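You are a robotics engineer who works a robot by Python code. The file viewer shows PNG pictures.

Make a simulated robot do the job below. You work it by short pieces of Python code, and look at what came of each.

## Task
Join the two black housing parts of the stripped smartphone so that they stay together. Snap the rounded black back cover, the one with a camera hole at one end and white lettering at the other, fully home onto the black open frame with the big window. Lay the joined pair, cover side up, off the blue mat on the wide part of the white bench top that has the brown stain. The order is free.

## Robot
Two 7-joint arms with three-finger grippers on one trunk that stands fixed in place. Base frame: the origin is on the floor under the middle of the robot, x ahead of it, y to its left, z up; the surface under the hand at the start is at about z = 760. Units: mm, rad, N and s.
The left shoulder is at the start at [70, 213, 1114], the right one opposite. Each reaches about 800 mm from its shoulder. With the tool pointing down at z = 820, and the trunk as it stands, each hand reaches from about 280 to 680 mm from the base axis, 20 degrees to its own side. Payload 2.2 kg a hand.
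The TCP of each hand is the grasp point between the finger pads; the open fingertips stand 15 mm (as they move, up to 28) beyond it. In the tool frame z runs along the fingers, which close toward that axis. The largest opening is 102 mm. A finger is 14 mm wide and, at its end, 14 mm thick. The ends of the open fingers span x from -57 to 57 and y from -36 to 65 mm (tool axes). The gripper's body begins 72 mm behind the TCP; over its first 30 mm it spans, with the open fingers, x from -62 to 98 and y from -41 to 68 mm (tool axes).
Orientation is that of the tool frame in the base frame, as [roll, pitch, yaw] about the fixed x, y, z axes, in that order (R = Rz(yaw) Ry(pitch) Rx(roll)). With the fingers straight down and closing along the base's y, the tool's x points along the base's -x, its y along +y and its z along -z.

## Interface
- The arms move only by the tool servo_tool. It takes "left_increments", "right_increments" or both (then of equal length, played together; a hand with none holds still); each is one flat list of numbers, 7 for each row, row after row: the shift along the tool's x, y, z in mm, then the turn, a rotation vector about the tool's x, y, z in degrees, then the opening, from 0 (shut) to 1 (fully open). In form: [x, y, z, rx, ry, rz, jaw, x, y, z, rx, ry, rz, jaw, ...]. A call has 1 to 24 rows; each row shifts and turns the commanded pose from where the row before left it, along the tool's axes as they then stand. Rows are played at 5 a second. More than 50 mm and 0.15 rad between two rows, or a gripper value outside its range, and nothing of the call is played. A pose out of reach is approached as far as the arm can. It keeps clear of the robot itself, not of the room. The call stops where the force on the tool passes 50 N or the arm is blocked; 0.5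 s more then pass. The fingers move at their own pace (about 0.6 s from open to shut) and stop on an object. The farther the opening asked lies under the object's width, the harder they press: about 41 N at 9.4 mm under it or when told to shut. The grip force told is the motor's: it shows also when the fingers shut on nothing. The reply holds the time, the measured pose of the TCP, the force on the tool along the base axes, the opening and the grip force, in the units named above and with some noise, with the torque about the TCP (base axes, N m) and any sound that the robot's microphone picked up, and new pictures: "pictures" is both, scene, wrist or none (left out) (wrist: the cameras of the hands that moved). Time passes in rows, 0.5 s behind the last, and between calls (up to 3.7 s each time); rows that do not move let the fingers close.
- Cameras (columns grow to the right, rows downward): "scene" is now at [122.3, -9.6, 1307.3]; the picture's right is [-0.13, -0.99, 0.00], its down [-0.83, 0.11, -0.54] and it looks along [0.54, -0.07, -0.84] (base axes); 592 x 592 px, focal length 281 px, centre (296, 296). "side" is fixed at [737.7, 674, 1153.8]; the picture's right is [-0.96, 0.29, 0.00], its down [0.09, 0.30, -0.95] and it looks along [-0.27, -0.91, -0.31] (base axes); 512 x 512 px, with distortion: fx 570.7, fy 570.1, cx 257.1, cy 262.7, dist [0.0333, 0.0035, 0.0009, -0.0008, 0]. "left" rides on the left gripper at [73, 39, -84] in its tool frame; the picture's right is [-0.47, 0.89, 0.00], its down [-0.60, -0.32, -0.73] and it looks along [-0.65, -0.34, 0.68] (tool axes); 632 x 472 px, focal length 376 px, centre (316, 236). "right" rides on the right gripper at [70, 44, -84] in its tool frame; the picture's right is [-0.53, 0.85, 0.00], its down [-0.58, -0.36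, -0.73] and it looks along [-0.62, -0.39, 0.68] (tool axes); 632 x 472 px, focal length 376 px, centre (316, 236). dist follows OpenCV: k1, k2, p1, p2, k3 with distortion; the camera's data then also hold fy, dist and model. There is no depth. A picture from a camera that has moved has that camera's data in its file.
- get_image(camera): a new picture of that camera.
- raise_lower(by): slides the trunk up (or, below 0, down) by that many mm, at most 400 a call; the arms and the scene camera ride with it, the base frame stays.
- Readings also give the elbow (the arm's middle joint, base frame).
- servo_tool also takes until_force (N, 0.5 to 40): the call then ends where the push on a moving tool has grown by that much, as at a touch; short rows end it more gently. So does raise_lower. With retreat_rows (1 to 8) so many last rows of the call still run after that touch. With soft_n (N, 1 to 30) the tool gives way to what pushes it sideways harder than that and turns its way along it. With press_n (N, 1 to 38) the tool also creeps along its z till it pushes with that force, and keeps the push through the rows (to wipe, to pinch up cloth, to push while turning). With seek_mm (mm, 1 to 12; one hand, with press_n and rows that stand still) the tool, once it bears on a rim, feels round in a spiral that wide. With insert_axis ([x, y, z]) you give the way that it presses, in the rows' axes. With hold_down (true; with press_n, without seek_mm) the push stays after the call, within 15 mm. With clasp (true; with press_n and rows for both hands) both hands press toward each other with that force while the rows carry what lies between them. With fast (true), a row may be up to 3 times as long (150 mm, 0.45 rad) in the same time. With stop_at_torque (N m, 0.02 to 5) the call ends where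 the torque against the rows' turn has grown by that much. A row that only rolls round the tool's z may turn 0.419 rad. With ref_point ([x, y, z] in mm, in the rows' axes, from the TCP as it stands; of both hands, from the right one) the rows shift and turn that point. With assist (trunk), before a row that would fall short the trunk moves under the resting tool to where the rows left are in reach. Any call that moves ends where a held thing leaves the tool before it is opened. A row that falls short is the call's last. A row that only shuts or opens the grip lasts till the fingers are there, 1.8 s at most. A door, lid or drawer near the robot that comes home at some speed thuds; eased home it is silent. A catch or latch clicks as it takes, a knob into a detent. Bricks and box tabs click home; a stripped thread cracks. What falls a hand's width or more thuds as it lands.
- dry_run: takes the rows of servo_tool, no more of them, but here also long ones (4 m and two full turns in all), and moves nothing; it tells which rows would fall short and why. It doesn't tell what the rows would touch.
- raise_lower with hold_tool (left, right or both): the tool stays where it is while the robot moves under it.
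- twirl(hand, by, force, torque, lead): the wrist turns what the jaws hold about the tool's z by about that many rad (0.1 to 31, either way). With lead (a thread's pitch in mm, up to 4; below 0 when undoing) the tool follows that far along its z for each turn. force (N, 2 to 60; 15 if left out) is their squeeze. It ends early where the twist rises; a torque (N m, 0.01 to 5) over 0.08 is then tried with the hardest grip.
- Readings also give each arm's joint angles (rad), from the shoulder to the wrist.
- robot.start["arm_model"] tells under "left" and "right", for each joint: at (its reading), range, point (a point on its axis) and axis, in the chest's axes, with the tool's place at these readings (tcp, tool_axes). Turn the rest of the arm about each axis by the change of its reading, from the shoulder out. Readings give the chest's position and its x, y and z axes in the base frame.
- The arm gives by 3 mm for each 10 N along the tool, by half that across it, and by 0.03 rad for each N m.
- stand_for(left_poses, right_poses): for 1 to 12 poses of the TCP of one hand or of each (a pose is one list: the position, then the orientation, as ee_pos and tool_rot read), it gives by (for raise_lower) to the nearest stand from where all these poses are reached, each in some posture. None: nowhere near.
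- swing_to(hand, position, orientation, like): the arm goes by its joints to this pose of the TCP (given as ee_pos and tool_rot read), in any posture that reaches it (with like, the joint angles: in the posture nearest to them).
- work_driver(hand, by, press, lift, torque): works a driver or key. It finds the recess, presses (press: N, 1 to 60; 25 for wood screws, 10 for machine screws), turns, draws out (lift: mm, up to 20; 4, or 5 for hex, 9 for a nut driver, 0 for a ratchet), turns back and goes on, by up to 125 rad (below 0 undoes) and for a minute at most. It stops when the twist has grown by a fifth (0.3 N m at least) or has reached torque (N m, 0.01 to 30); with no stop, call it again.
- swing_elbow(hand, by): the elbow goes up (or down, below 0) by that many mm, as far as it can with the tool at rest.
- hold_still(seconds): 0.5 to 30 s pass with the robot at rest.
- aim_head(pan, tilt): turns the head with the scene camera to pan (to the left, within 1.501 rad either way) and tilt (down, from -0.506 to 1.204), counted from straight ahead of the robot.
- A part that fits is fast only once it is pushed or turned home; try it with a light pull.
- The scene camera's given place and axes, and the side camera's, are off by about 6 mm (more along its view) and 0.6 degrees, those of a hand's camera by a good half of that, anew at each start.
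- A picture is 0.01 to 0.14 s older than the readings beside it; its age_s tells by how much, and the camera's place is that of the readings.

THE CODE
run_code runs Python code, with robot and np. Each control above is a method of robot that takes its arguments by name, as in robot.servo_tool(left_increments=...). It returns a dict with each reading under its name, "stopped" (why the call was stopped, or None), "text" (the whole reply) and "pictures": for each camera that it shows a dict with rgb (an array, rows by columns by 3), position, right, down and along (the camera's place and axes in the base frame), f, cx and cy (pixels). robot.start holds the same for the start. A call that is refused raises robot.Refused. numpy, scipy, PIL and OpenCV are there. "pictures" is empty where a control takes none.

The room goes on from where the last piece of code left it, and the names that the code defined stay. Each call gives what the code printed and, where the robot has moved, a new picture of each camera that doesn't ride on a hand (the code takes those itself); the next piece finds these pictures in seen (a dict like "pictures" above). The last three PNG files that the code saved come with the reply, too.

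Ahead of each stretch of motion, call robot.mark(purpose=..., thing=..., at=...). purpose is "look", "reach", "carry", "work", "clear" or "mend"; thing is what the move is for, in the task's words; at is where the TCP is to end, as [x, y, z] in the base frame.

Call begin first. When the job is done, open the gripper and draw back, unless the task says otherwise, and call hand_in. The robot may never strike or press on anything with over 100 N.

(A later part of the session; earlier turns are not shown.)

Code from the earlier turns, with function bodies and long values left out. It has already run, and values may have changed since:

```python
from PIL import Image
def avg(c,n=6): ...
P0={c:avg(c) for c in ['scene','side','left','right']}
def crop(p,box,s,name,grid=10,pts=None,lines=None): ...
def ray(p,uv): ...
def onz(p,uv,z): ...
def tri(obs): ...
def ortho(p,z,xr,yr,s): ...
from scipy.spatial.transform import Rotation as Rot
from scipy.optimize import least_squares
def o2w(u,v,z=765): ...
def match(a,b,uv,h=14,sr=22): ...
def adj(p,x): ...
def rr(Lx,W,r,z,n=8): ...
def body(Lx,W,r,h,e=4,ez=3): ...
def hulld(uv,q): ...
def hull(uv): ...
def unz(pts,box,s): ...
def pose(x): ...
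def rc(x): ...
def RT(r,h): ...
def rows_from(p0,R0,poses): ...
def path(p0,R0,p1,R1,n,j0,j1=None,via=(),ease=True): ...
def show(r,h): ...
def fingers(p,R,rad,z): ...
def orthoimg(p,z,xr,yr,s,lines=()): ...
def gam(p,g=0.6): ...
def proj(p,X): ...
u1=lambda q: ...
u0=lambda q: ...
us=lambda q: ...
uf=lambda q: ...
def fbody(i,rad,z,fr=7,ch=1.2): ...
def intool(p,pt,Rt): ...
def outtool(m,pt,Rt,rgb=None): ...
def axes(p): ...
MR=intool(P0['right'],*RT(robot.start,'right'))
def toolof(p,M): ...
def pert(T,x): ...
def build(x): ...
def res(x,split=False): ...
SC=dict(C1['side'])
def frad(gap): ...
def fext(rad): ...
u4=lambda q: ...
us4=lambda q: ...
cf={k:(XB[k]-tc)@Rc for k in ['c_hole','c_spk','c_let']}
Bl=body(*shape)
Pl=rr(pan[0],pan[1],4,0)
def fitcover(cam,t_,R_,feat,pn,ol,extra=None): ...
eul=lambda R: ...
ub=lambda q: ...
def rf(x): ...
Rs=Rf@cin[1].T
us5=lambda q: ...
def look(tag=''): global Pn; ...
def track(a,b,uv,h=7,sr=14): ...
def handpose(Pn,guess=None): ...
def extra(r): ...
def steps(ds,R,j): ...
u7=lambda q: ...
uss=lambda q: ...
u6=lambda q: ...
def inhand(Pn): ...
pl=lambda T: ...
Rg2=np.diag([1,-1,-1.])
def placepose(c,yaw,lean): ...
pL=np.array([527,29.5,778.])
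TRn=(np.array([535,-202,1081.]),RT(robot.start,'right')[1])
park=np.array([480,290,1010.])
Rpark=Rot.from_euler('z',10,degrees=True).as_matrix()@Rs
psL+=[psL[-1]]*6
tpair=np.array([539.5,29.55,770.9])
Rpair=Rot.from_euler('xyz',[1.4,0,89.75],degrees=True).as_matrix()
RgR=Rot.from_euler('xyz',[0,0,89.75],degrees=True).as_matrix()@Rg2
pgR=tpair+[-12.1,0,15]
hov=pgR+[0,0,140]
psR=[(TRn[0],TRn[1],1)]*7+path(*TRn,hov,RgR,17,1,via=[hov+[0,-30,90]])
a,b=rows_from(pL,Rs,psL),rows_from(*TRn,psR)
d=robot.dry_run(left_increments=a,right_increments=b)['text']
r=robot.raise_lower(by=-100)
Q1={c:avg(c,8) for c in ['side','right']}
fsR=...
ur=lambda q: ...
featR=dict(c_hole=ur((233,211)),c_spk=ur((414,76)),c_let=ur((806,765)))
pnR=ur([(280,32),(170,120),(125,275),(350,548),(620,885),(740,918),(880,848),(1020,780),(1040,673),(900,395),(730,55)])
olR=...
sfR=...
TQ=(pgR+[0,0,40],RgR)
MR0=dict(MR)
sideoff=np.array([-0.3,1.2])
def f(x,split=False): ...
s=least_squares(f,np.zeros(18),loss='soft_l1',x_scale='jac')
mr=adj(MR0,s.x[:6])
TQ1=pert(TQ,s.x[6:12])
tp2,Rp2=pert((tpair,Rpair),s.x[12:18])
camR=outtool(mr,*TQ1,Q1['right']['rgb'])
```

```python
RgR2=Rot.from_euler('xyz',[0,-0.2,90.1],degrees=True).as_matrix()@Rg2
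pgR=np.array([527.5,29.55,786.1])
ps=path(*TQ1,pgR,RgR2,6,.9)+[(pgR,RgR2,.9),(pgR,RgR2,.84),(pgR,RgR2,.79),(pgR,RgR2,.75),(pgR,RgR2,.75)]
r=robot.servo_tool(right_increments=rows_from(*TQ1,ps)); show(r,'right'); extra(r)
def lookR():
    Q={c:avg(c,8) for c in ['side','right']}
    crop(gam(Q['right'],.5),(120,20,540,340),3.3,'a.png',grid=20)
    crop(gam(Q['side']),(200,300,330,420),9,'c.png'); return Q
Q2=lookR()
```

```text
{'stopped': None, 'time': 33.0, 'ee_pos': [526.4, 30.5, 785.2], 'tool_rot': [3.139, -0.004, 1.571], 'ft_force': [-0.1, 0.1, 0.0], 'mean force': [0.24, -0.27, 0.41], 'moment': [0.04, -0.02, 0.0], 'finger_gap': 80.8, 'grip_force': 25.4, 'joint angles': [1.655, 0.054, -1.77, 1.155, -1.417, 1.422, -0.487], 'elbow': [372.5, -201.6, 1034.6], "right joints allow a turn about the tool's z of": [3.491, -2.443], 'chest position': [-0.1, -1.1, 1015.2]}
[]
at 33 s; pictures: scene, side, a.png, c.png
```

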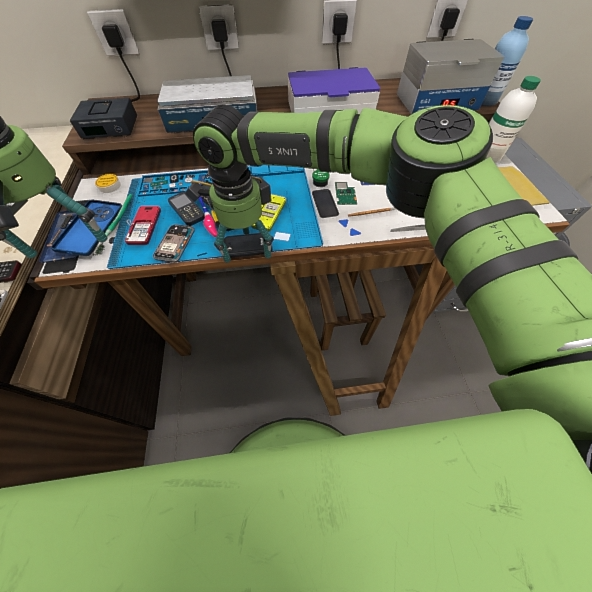

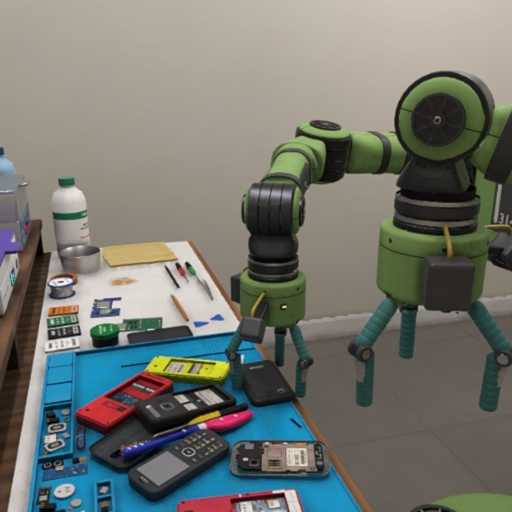

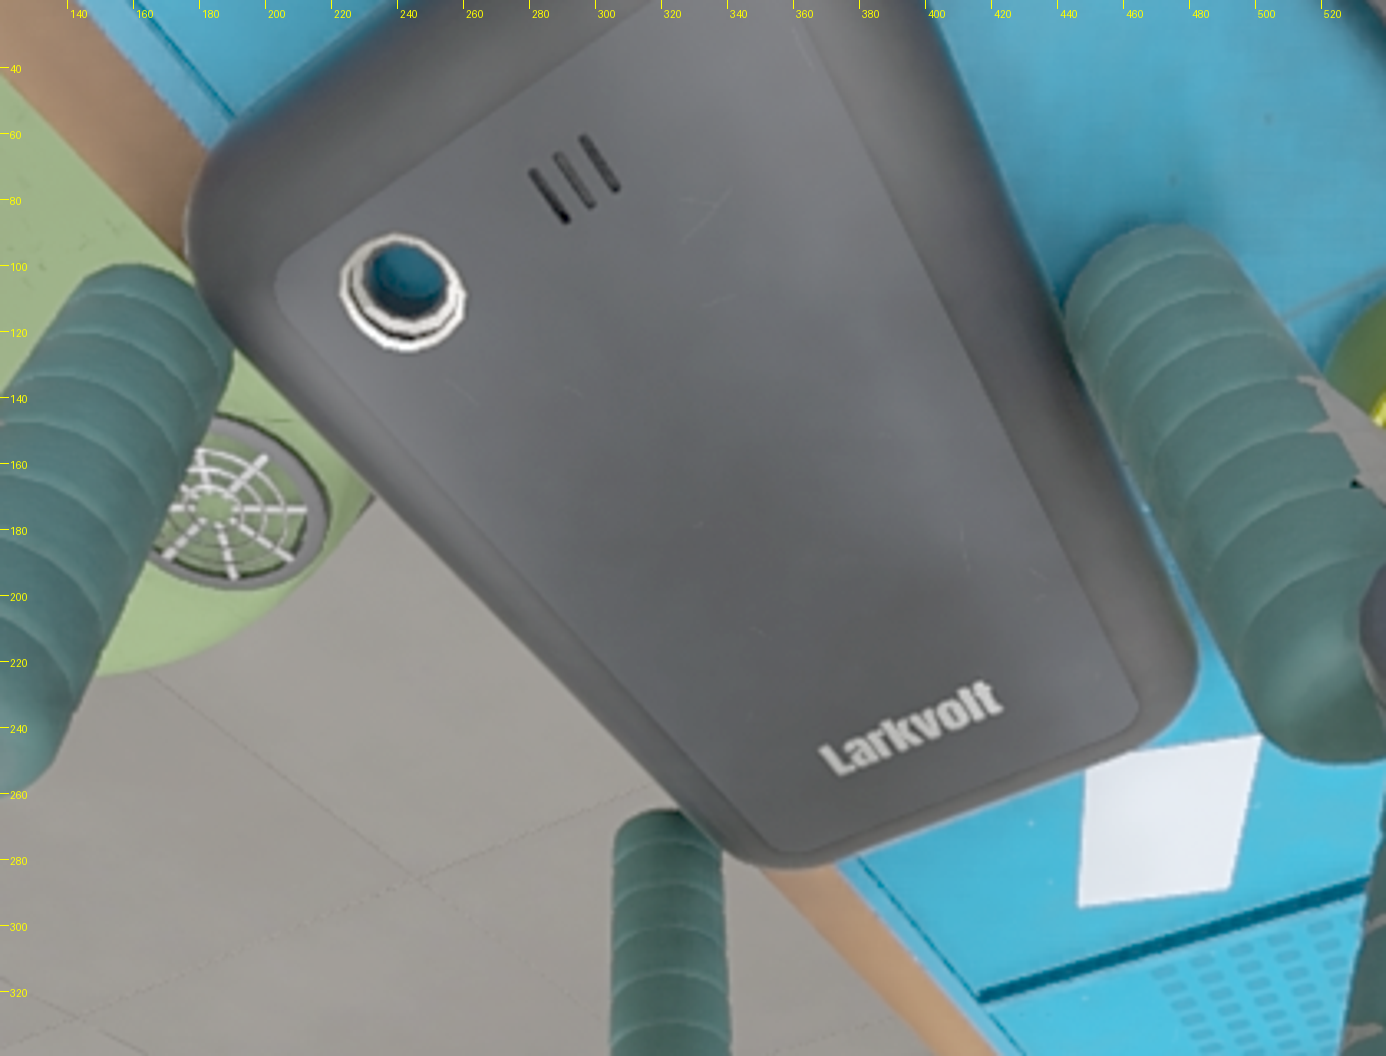

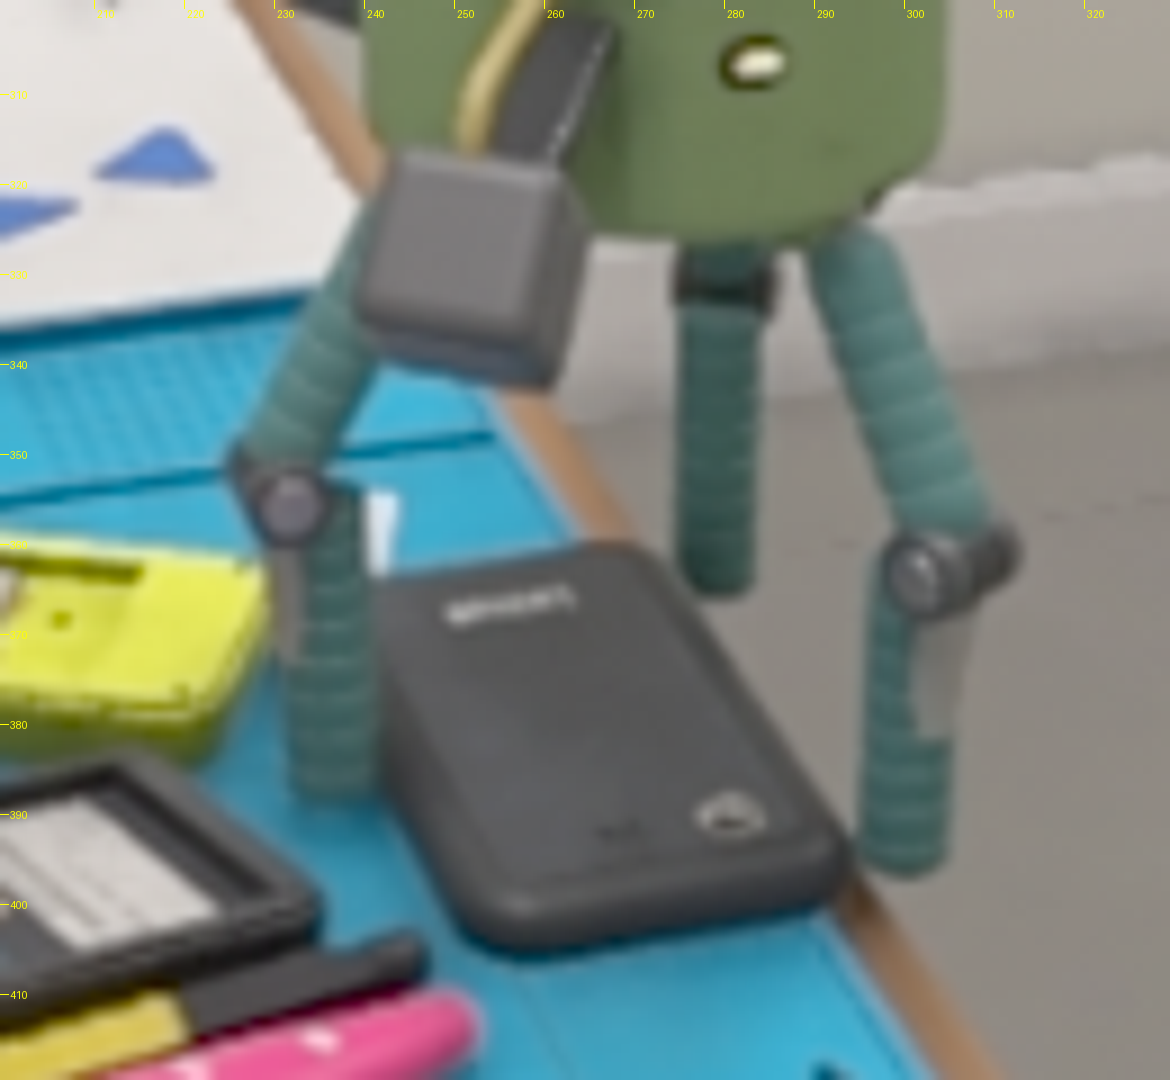

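```python
robot.mark(purpose='work',thing='joined pair, light pull on the cover',at=(pgR+[0,0,20]).round(1).tolist())
r=robot.servo_tool(right_increments=rows_from(pgR,RgR2,path(pgR,RgR2,pgR+[0,0,20],RgR2,3,.75))); show(r,'right'); extra(r)
Q3=lookR()
u3=lambda q:unz(q,(120,20),3.3)
cR=fitcover(mr,RgR2.T@(tp2-pgR),RgR2.T@Rp2,dict(c_hole=u3((403,292)),c_spk=u3((574,180)),c_let=u3((910,730))),
  u3([(600,36),(400,175),(310,337),(560,610),(740,815),(850,838),(1090,742),(1110,640),(960,335),(820,52)]),
  u3([(350,30),(240,115),(186,225),(300,420),(500,625),(680,805),(790,868),(950,818),(1130,752),(1198,660),(1160,555),(1040,260),(950,40)]))
print(RgR2@cR[0],eul(RgR2@cR[1]))
def place(c,yaw,lean=0):
    Rp=Rot.from_euler('xyz',[-lean,0,90+yaw],degrees=True).as_matrix(); R=Rp@cR[1].T
    return np.array([c[0],c[1],769.3])-R@cR[0],R
Tp=place((657,-311),-5,.3); print(Tp[0],eul(Tp[1]@Rg2))
pc=pgR+[0,0,20]; hp=Tp[0]+[0,0,25]
psC=path(pc,RgR2,hp,Tp[1],16,.75,via=[pc+[20,-30,55],hp+[-15,40,55]])
print(robot.dry_run(right_increments=rows_from(pc,RgR2,psC+[(Tp[0]-[0,0,3],Tp[1],.75)]))['text'])
```

```text
{'stopped': None, 'time': 34.0, 'ee_pos': [527.7, 30.6, 805.4], 'tool_rot': [3.14, -0.004, 1.569], 'ft_force': [0.1, 0.7, 0.1], 'moment': [-0.01, 0.02, -0.02], 'finger_gap': 80.8, 'grip_force': 26.5, 'joint angles': [1.686, 0.056, -1.751, 1.157, -1.396, 1.456, -0.489], 'elbow': [374.1, -201.2, 1044.3], "right joints allow a turn about the tool's z of": [3.491, -2.443], 'chest position': [-0.1, -1.1, 1015.2]}
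[]
rms 1.46
[ 12.68529214  -0.61266886 -13.91143938] [ 0.7  -1.55 89.71]
[ 644.20065179 -308.9516401   782.96751815] [-0.99  1.36 85.36]
every row is in reach
at 34 s; pictures: scene, side, a.png, c.png
```

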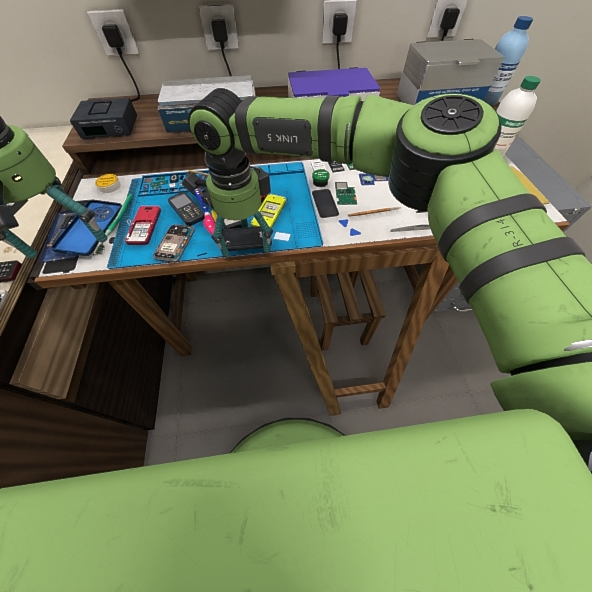

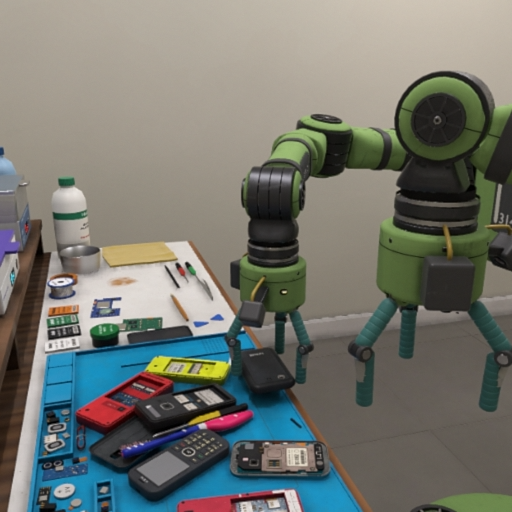

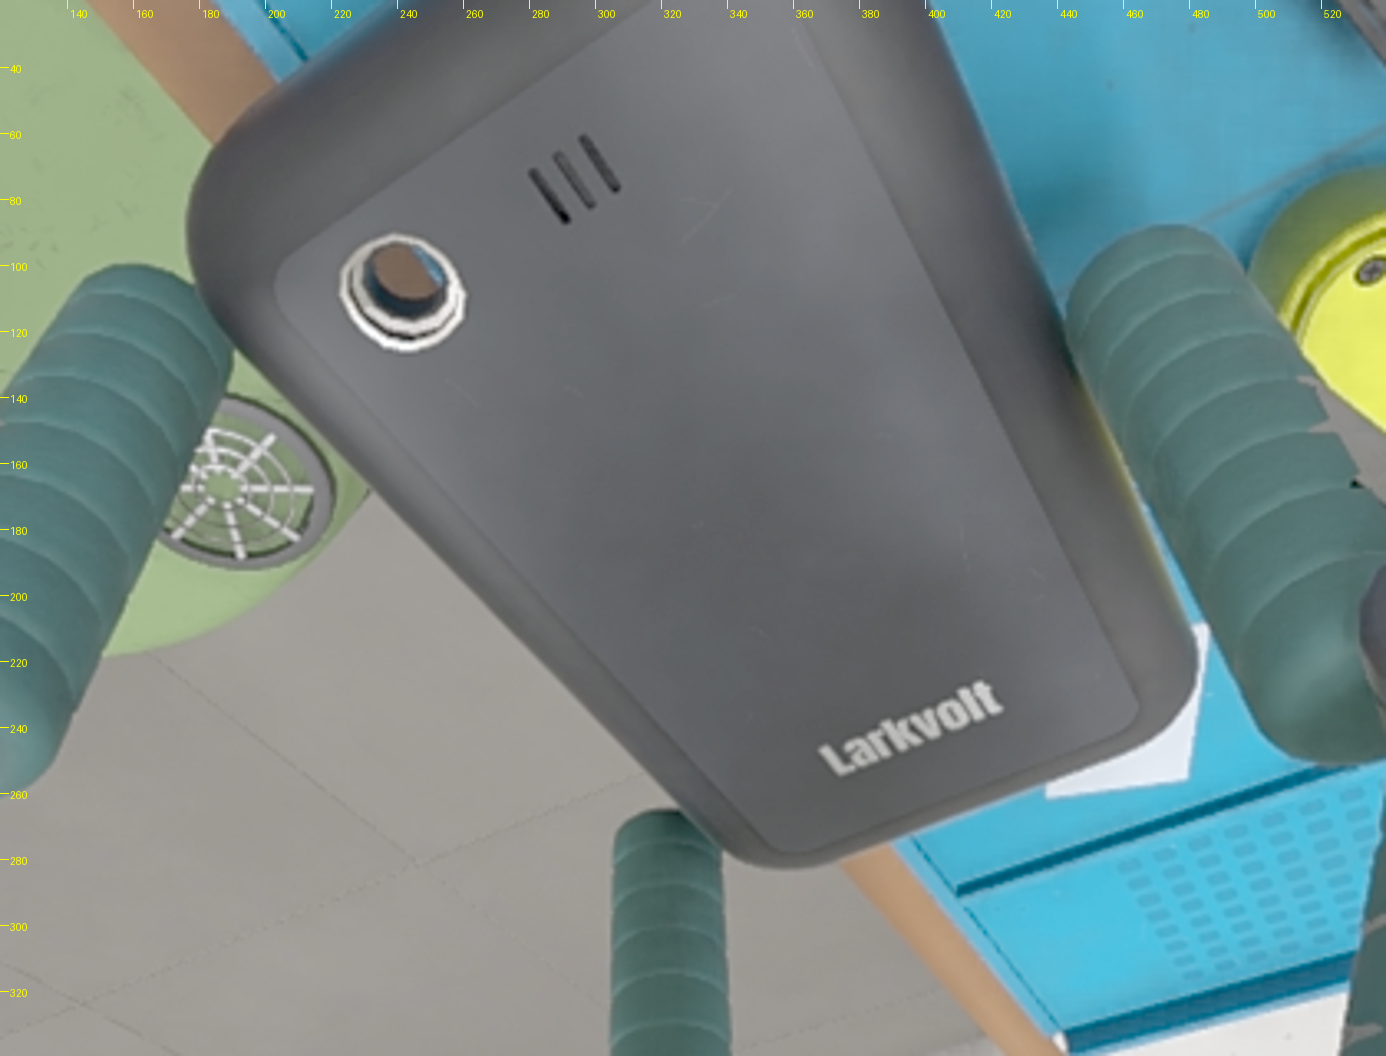

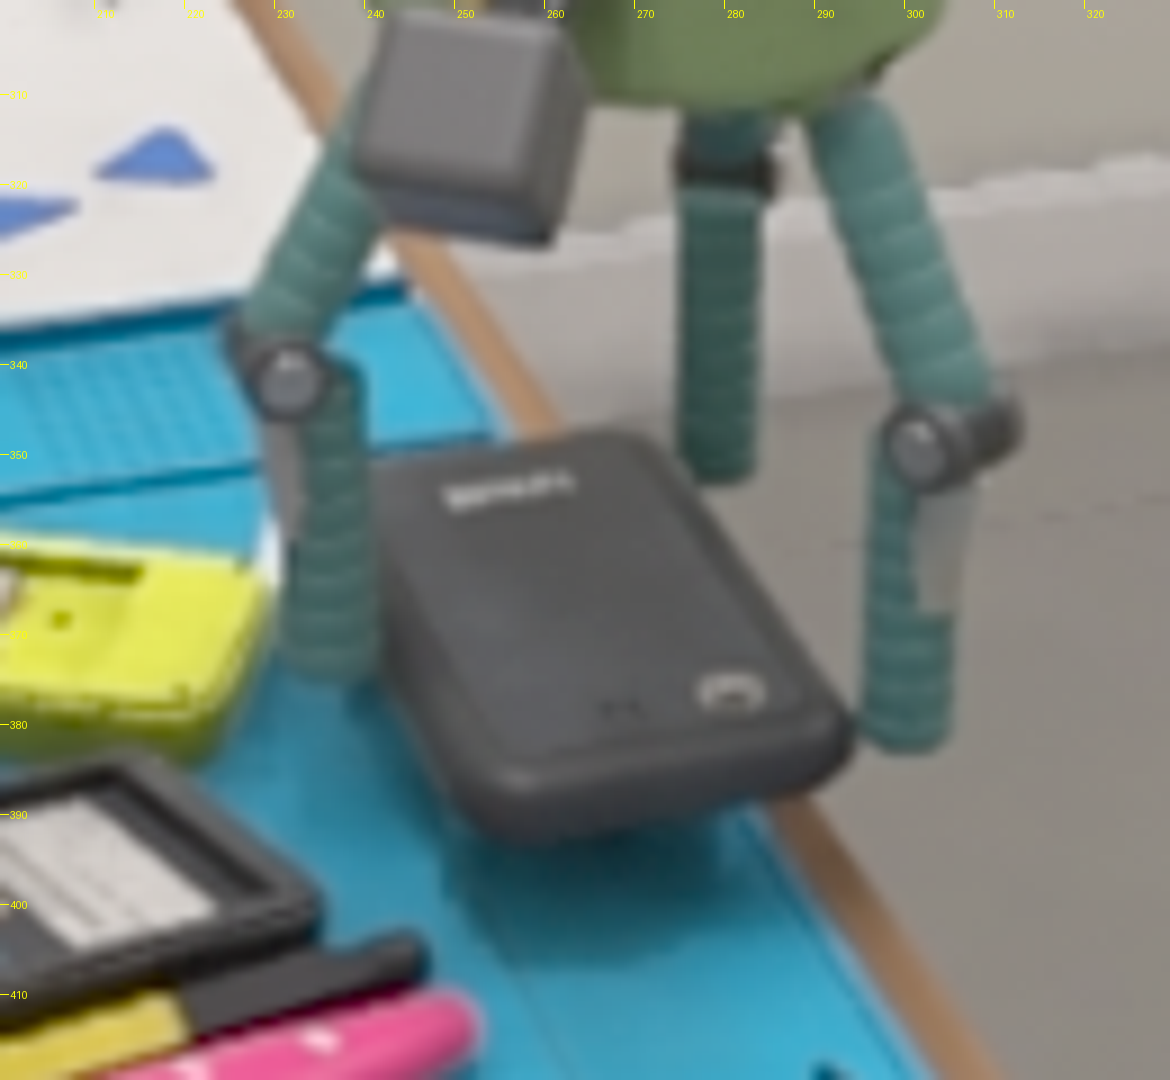

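```python
cR=(RgR2.T@np.array([12.5,-.3,-14.6]),RgR2.T@Rot.from_euler('xyz',[1.35,-.25,89.9],degrees=True).as_matrix())
Tp=place((657,-311),-5,0); hp=Tp[0]+[0,0,22]; print(Tp[0],eul(Tp[1]@Rg2))
psC=path(pc,RgR2,hp,Tp[1],16,.75,via=[pc+[20,-30,55],hp+[-15,40,55]])
d=robot.dry_run(right_increments=rows_from(pc,RgR2,psC+[(Tp[0]-[0,0,3],Tp[1],.75)]))['text']; print(d)
if 'every row' in d:
    robot.mark(purpose='carry',thing='joined pair',at=Tp[0].round(1).tolist())
    r=robot.servo_tool(right_increments=rows_from(pc,RgR2,psC)); show(r,'right'); extra(r)
    Q4={c:avg(c,8) for c in ['side','right']}
    cam=outtool(mr,hp,Tp[1],Q4['right']['rgb'])
    ln=[np.vstack([rr(103.4,58.6,11,-8.5)]*2)[:33]@(Tp[1]@cR[1]).T+Tp[0]+Tp[1]@cR[0]]+fingers(*Tp,48.8,21.7)+fingers(*Tp,53,19)
    crop(gam(cam),(0,0,632,472),2.2,'a.png',grid=20,lines=[proj(cam,l) for l in ln],pts=proj(cam,np.array([[602,-202,764],[610,-333,764],[590,-363,764],[637,-234,762],[643,-187,762]])))
    SC['rgb']=Q4['side']['rgb']; crop(gam(SC),(80,240,230,345),8,'c.png',lines=[proj(SC,l)-sideoff for l in ln])
```

```text
[ 644.2376855  -309.54025161  783.60008613] [-1.35  0.05 85.2 ]
every row is in reach
{'stopped': None, 'time': 37.6, 'ee_pos': [643.8, -309.6, 804.7], 'tool_rot': [3.119, 0.001, 1.493], 'ft_force': [0.1, -0.1, 0.3], 'moment': [0.01, 0.02, 0.01], 'finger_gap': 80.8, 'grip_force': 25.9, 'joint angles': [1.611, 0.391, -1.728, 0.473, -1.431, 1.518, -1.417], 'elbow': [357.0, -301.0, 1023.9], "right joints allow a turn about the tool's z of": [4.363, -1.571], 'chest position': [-0.1, -1.2, 1015.2]}
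[]
at 38 s; pictures: scene, side, a.png, c.png
```

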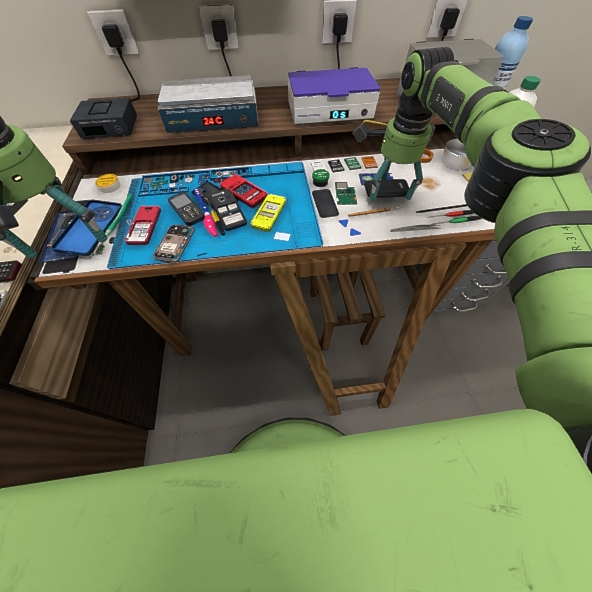

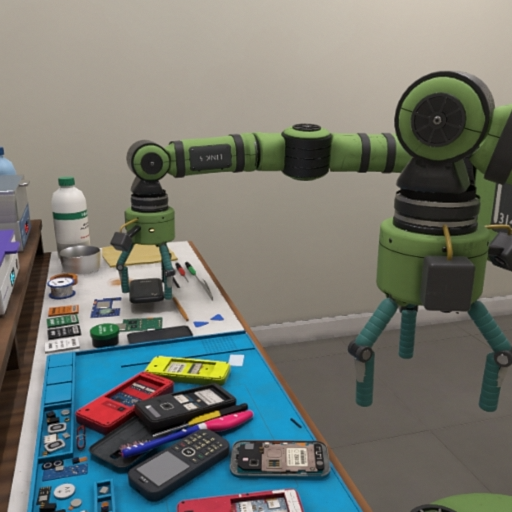

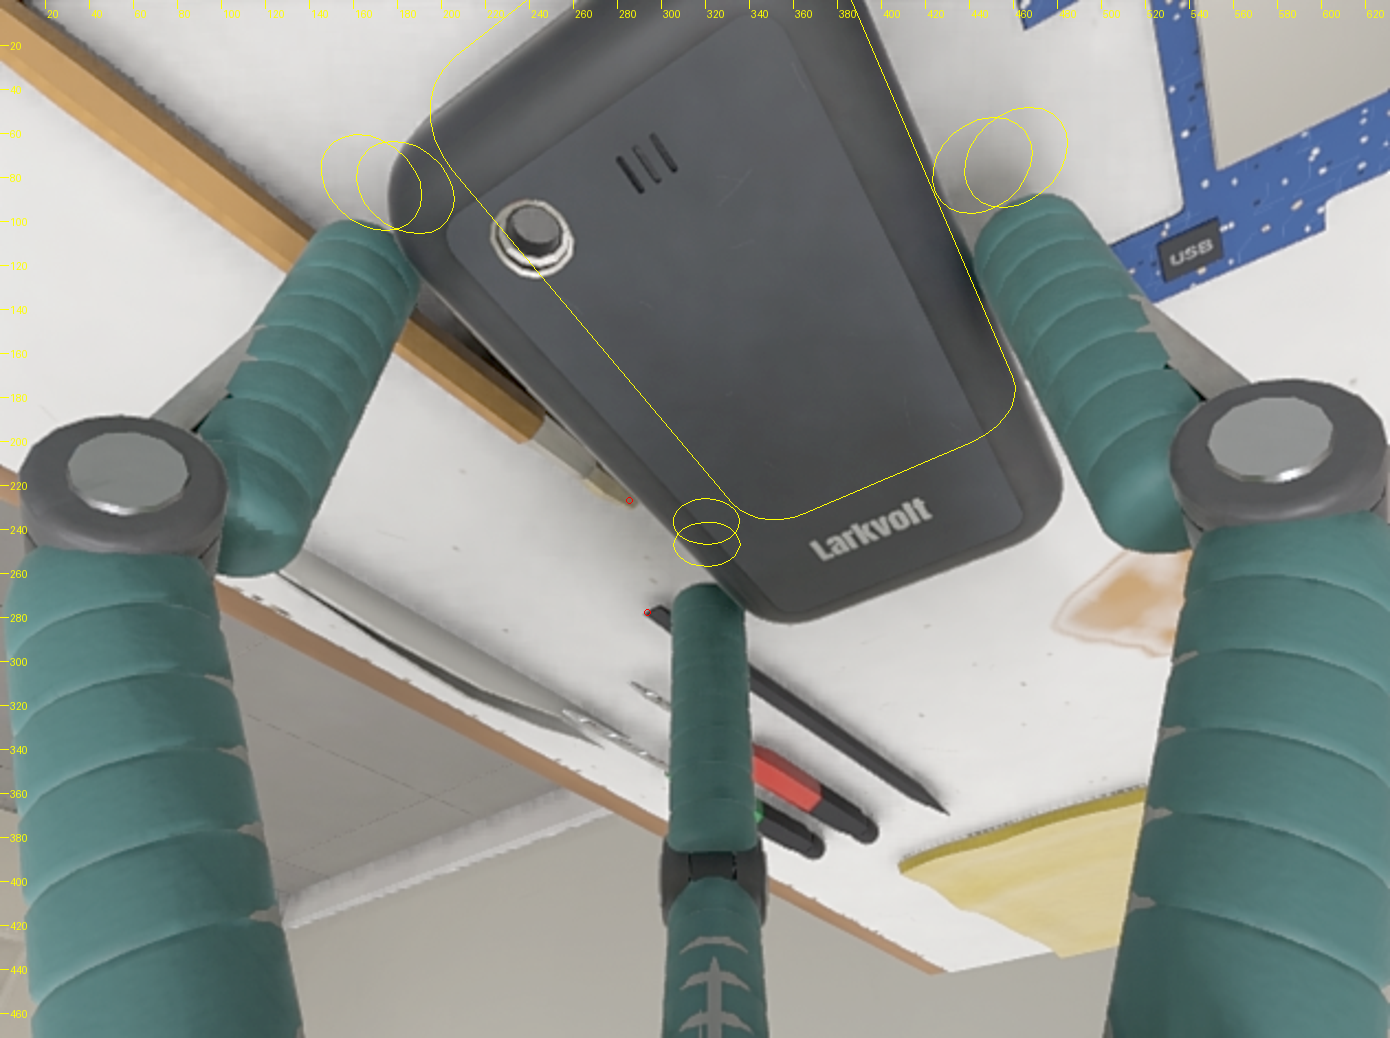

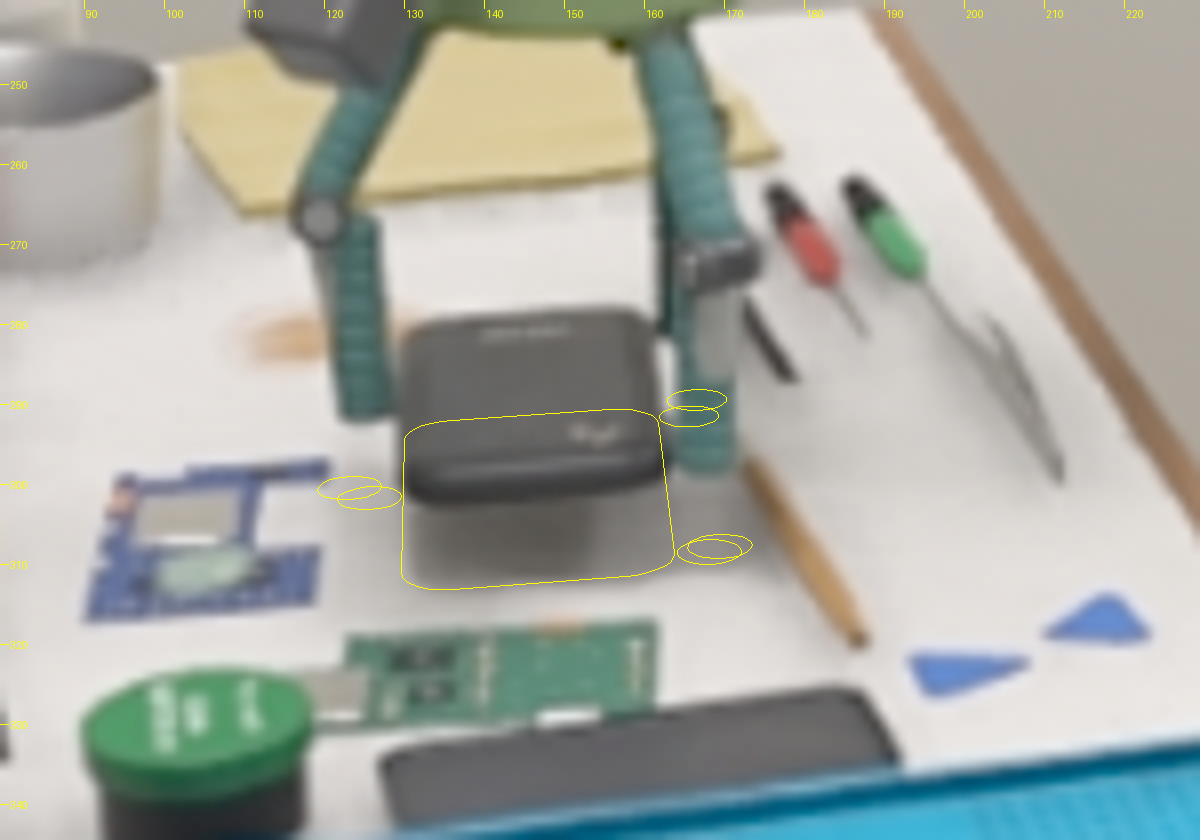

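```python
r=robot.servo_tool(right_increments=steps([(0,0,-z) for z in (5,5,5,3,2,1.5,1.5,1.2,1.2,1.2,1.2)],Tp[1],.75),until_force=3); show(r,'right'); extra(r)
Q5={c:avg(c,8) for c in ['side','right']}
crop(gam(Q5['right']),(0,0,632,472),2.2,'a.png',grid=20)
crop(gam(Q5['side']),(80,240,230,345),8,'c.png')
```

```text
{'stopped': "stopped in row 10 (right hand): the force on the tool changed by as much as was asked; the commanded pose now lies on the row's line, as far along as the tool got", 'time': 40.2, 'ee_pos': [644.0, -309.4, 782.5], 'tool_rot': [3.115, -0.003, 1.495], 'ft_force': [0.4, 0.0, -0.6], 'moment': [0.03, -0.01, -0.02], 'finger_gap': 80.8, 'grip_force': 26.3, 'joint angles': [1.571, 0.387, -1.726, 0.464, -1.433, 1.477, -1.421], 'elbow': [359.7, -299.5, 1011.4], "right joints allow a turn about the tool's z of": [4.363, -1.571], 'chest position': [-0.1, -1.0, 1015.1]}
["stopped in row 10 (right hand): the force on the tool changed by as much as was asked; the commanded pose now lies on the row's line, as far along as the tool got"]
at 40 s; pictures: scene, side, a.png, c.png
```

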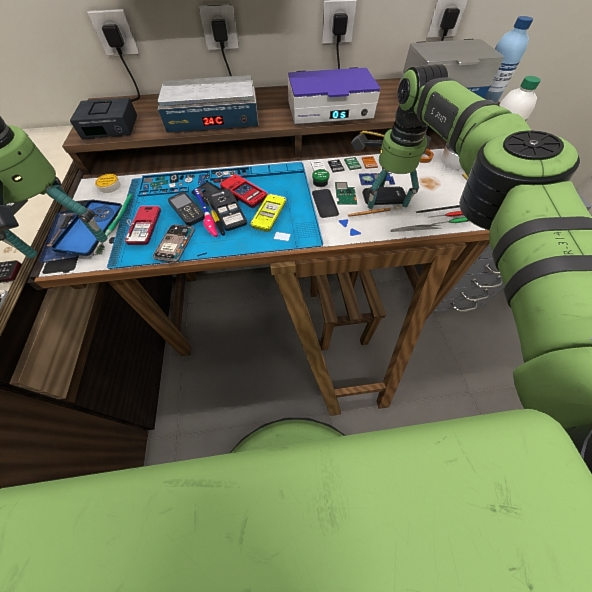

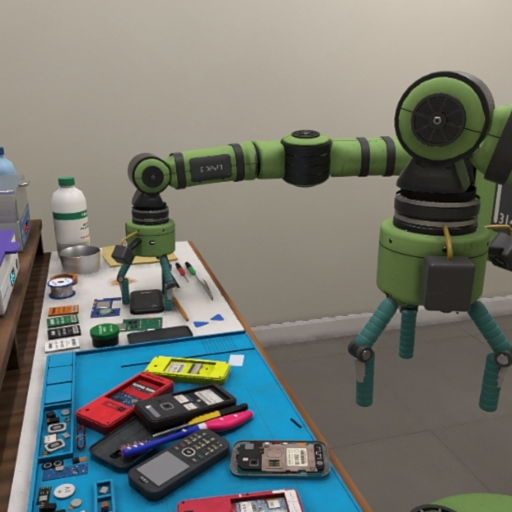

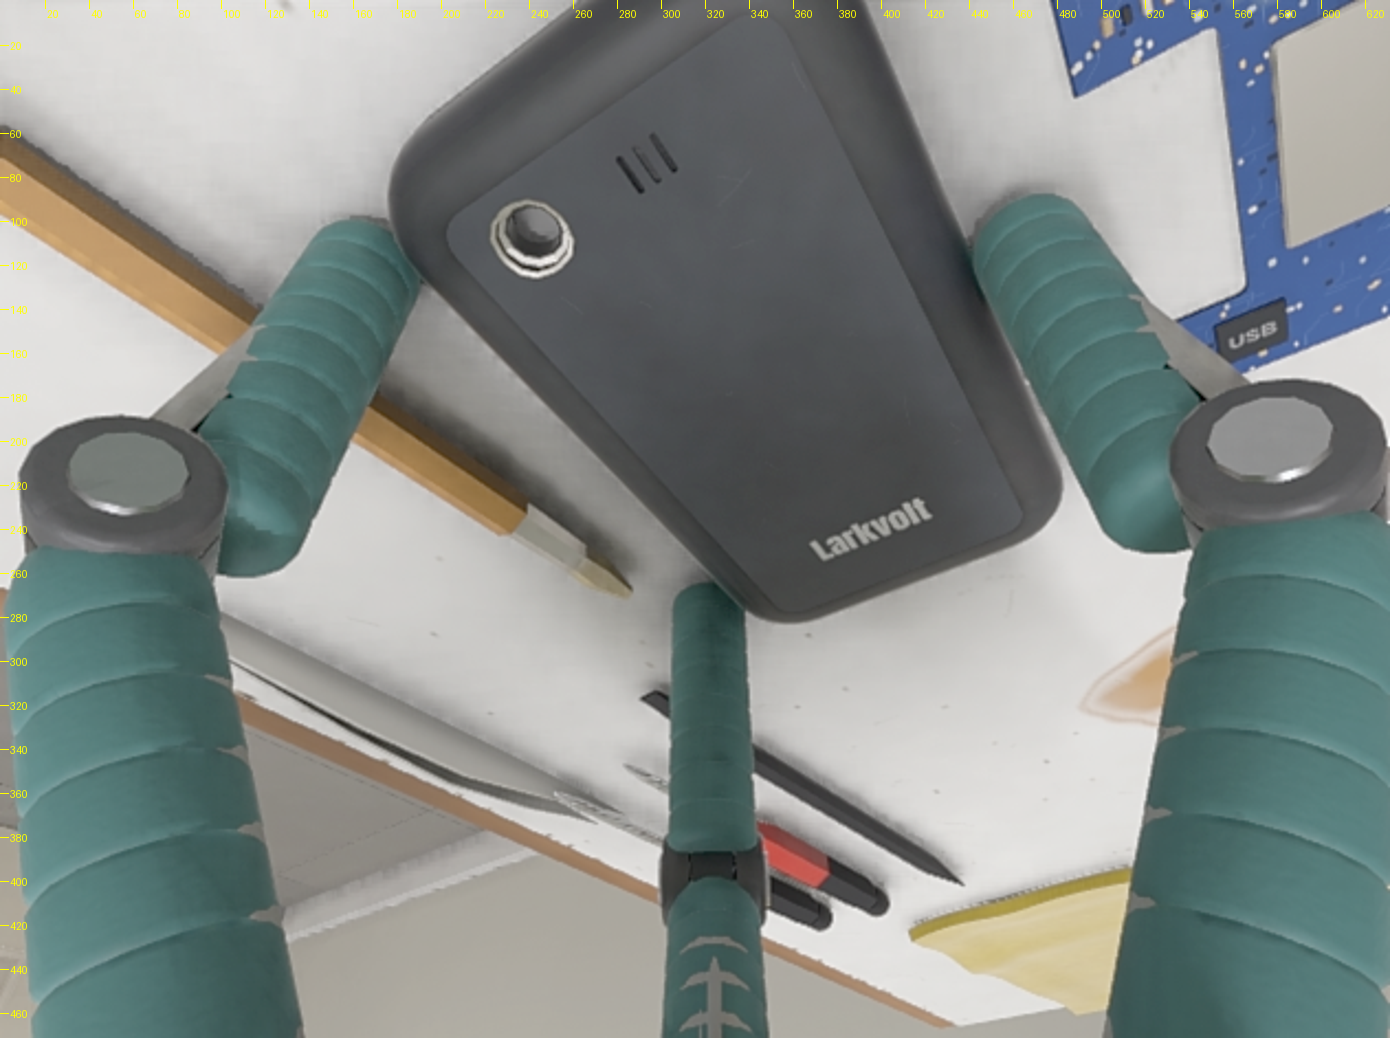

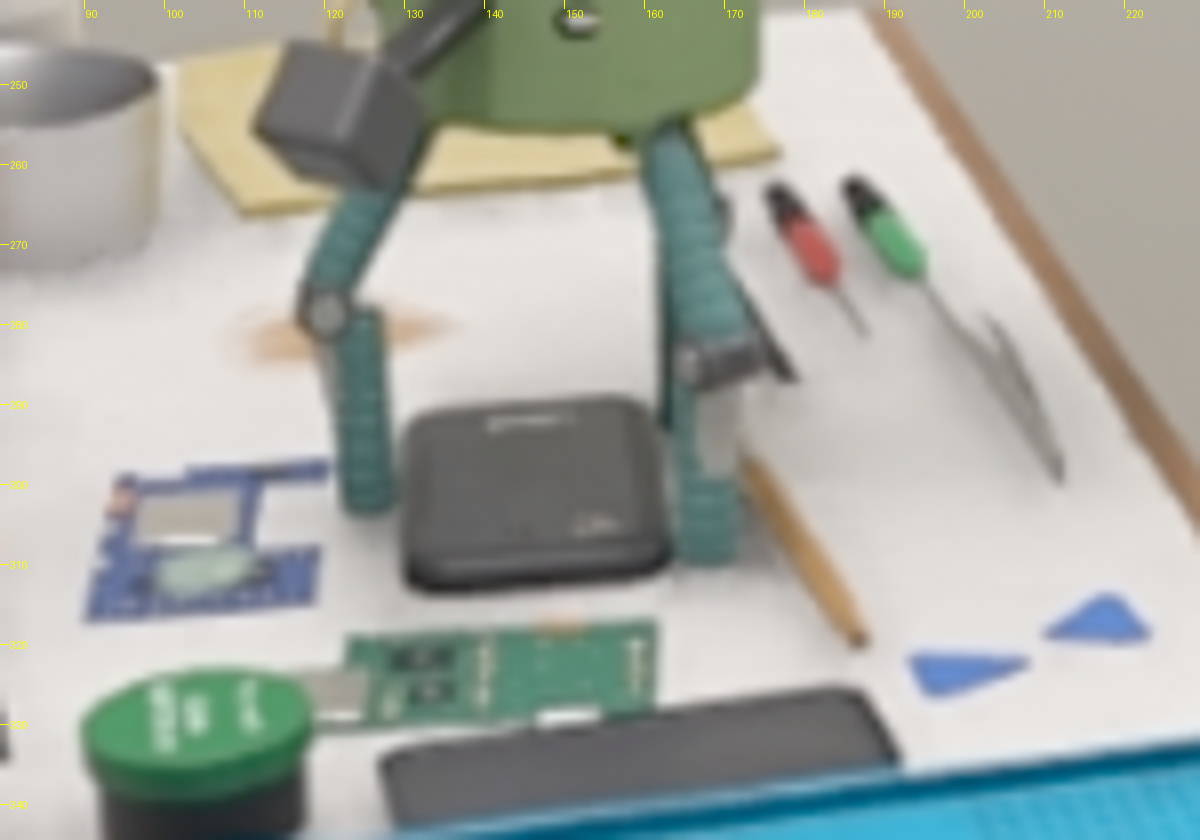

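```python
p5=np.array([644,-309.4,782.5]); end=np.array([590,-270,930.])
robot.mark(purpose='clear',thing='joined pair',at=end.tolist())
ps=[(p5,Tp[1],.9),(p5+[0,0,2],Tp[1],.9)]+path(p5+[0,0,2],Tp[1],end,Tp[1],9,.9,1,via=[p5+[0,0,110]])
r=robot.servo_tool(right_increments=rows_from(p5,Tp[1],ps)); show(r,'right'); extra(r)
Q6={c:avg(c,8) for c in ['side','right','scene']}
crop(gam(Q6['right']),(0,0,632,472),2.2,'a.png',grid=20)
Image.fromarray(np.hstack([P0['side']['rgb'][170:,:380],Q6['side']['rgb'][170:,:380]])).resize((1520,684),Image.BICUBIC).save('b.png')
crop(gam(Q6['side']),(80,240,230,345),8,'c.png')
```

```text
{'stopped': None, 'time': 43.0, 'ee_pos': [590.2, -270.8, 928.4], 'tool_rot': [3.111, -0.001, 1.486], 'ft_force': [0.5, -0.6, 0.6], 'moment': [-0.02, -0.04, -0.01], 'finger_gap': 96.7, 'grip_force': 0.0, 'joint angles': [1.868, 0.6, -1.682, 1.033, -1.403, 1.717, -1.051], 'elbow': [319.2, -358.3, 1088.5], "right joints allow a turn about the tool's z of": [4.014, -1.92], 'chest position': [-0.1, -1.1, 1015.2]}
[]
at 43 s; pictures: scene, side, a.png, b.png, c.png
```

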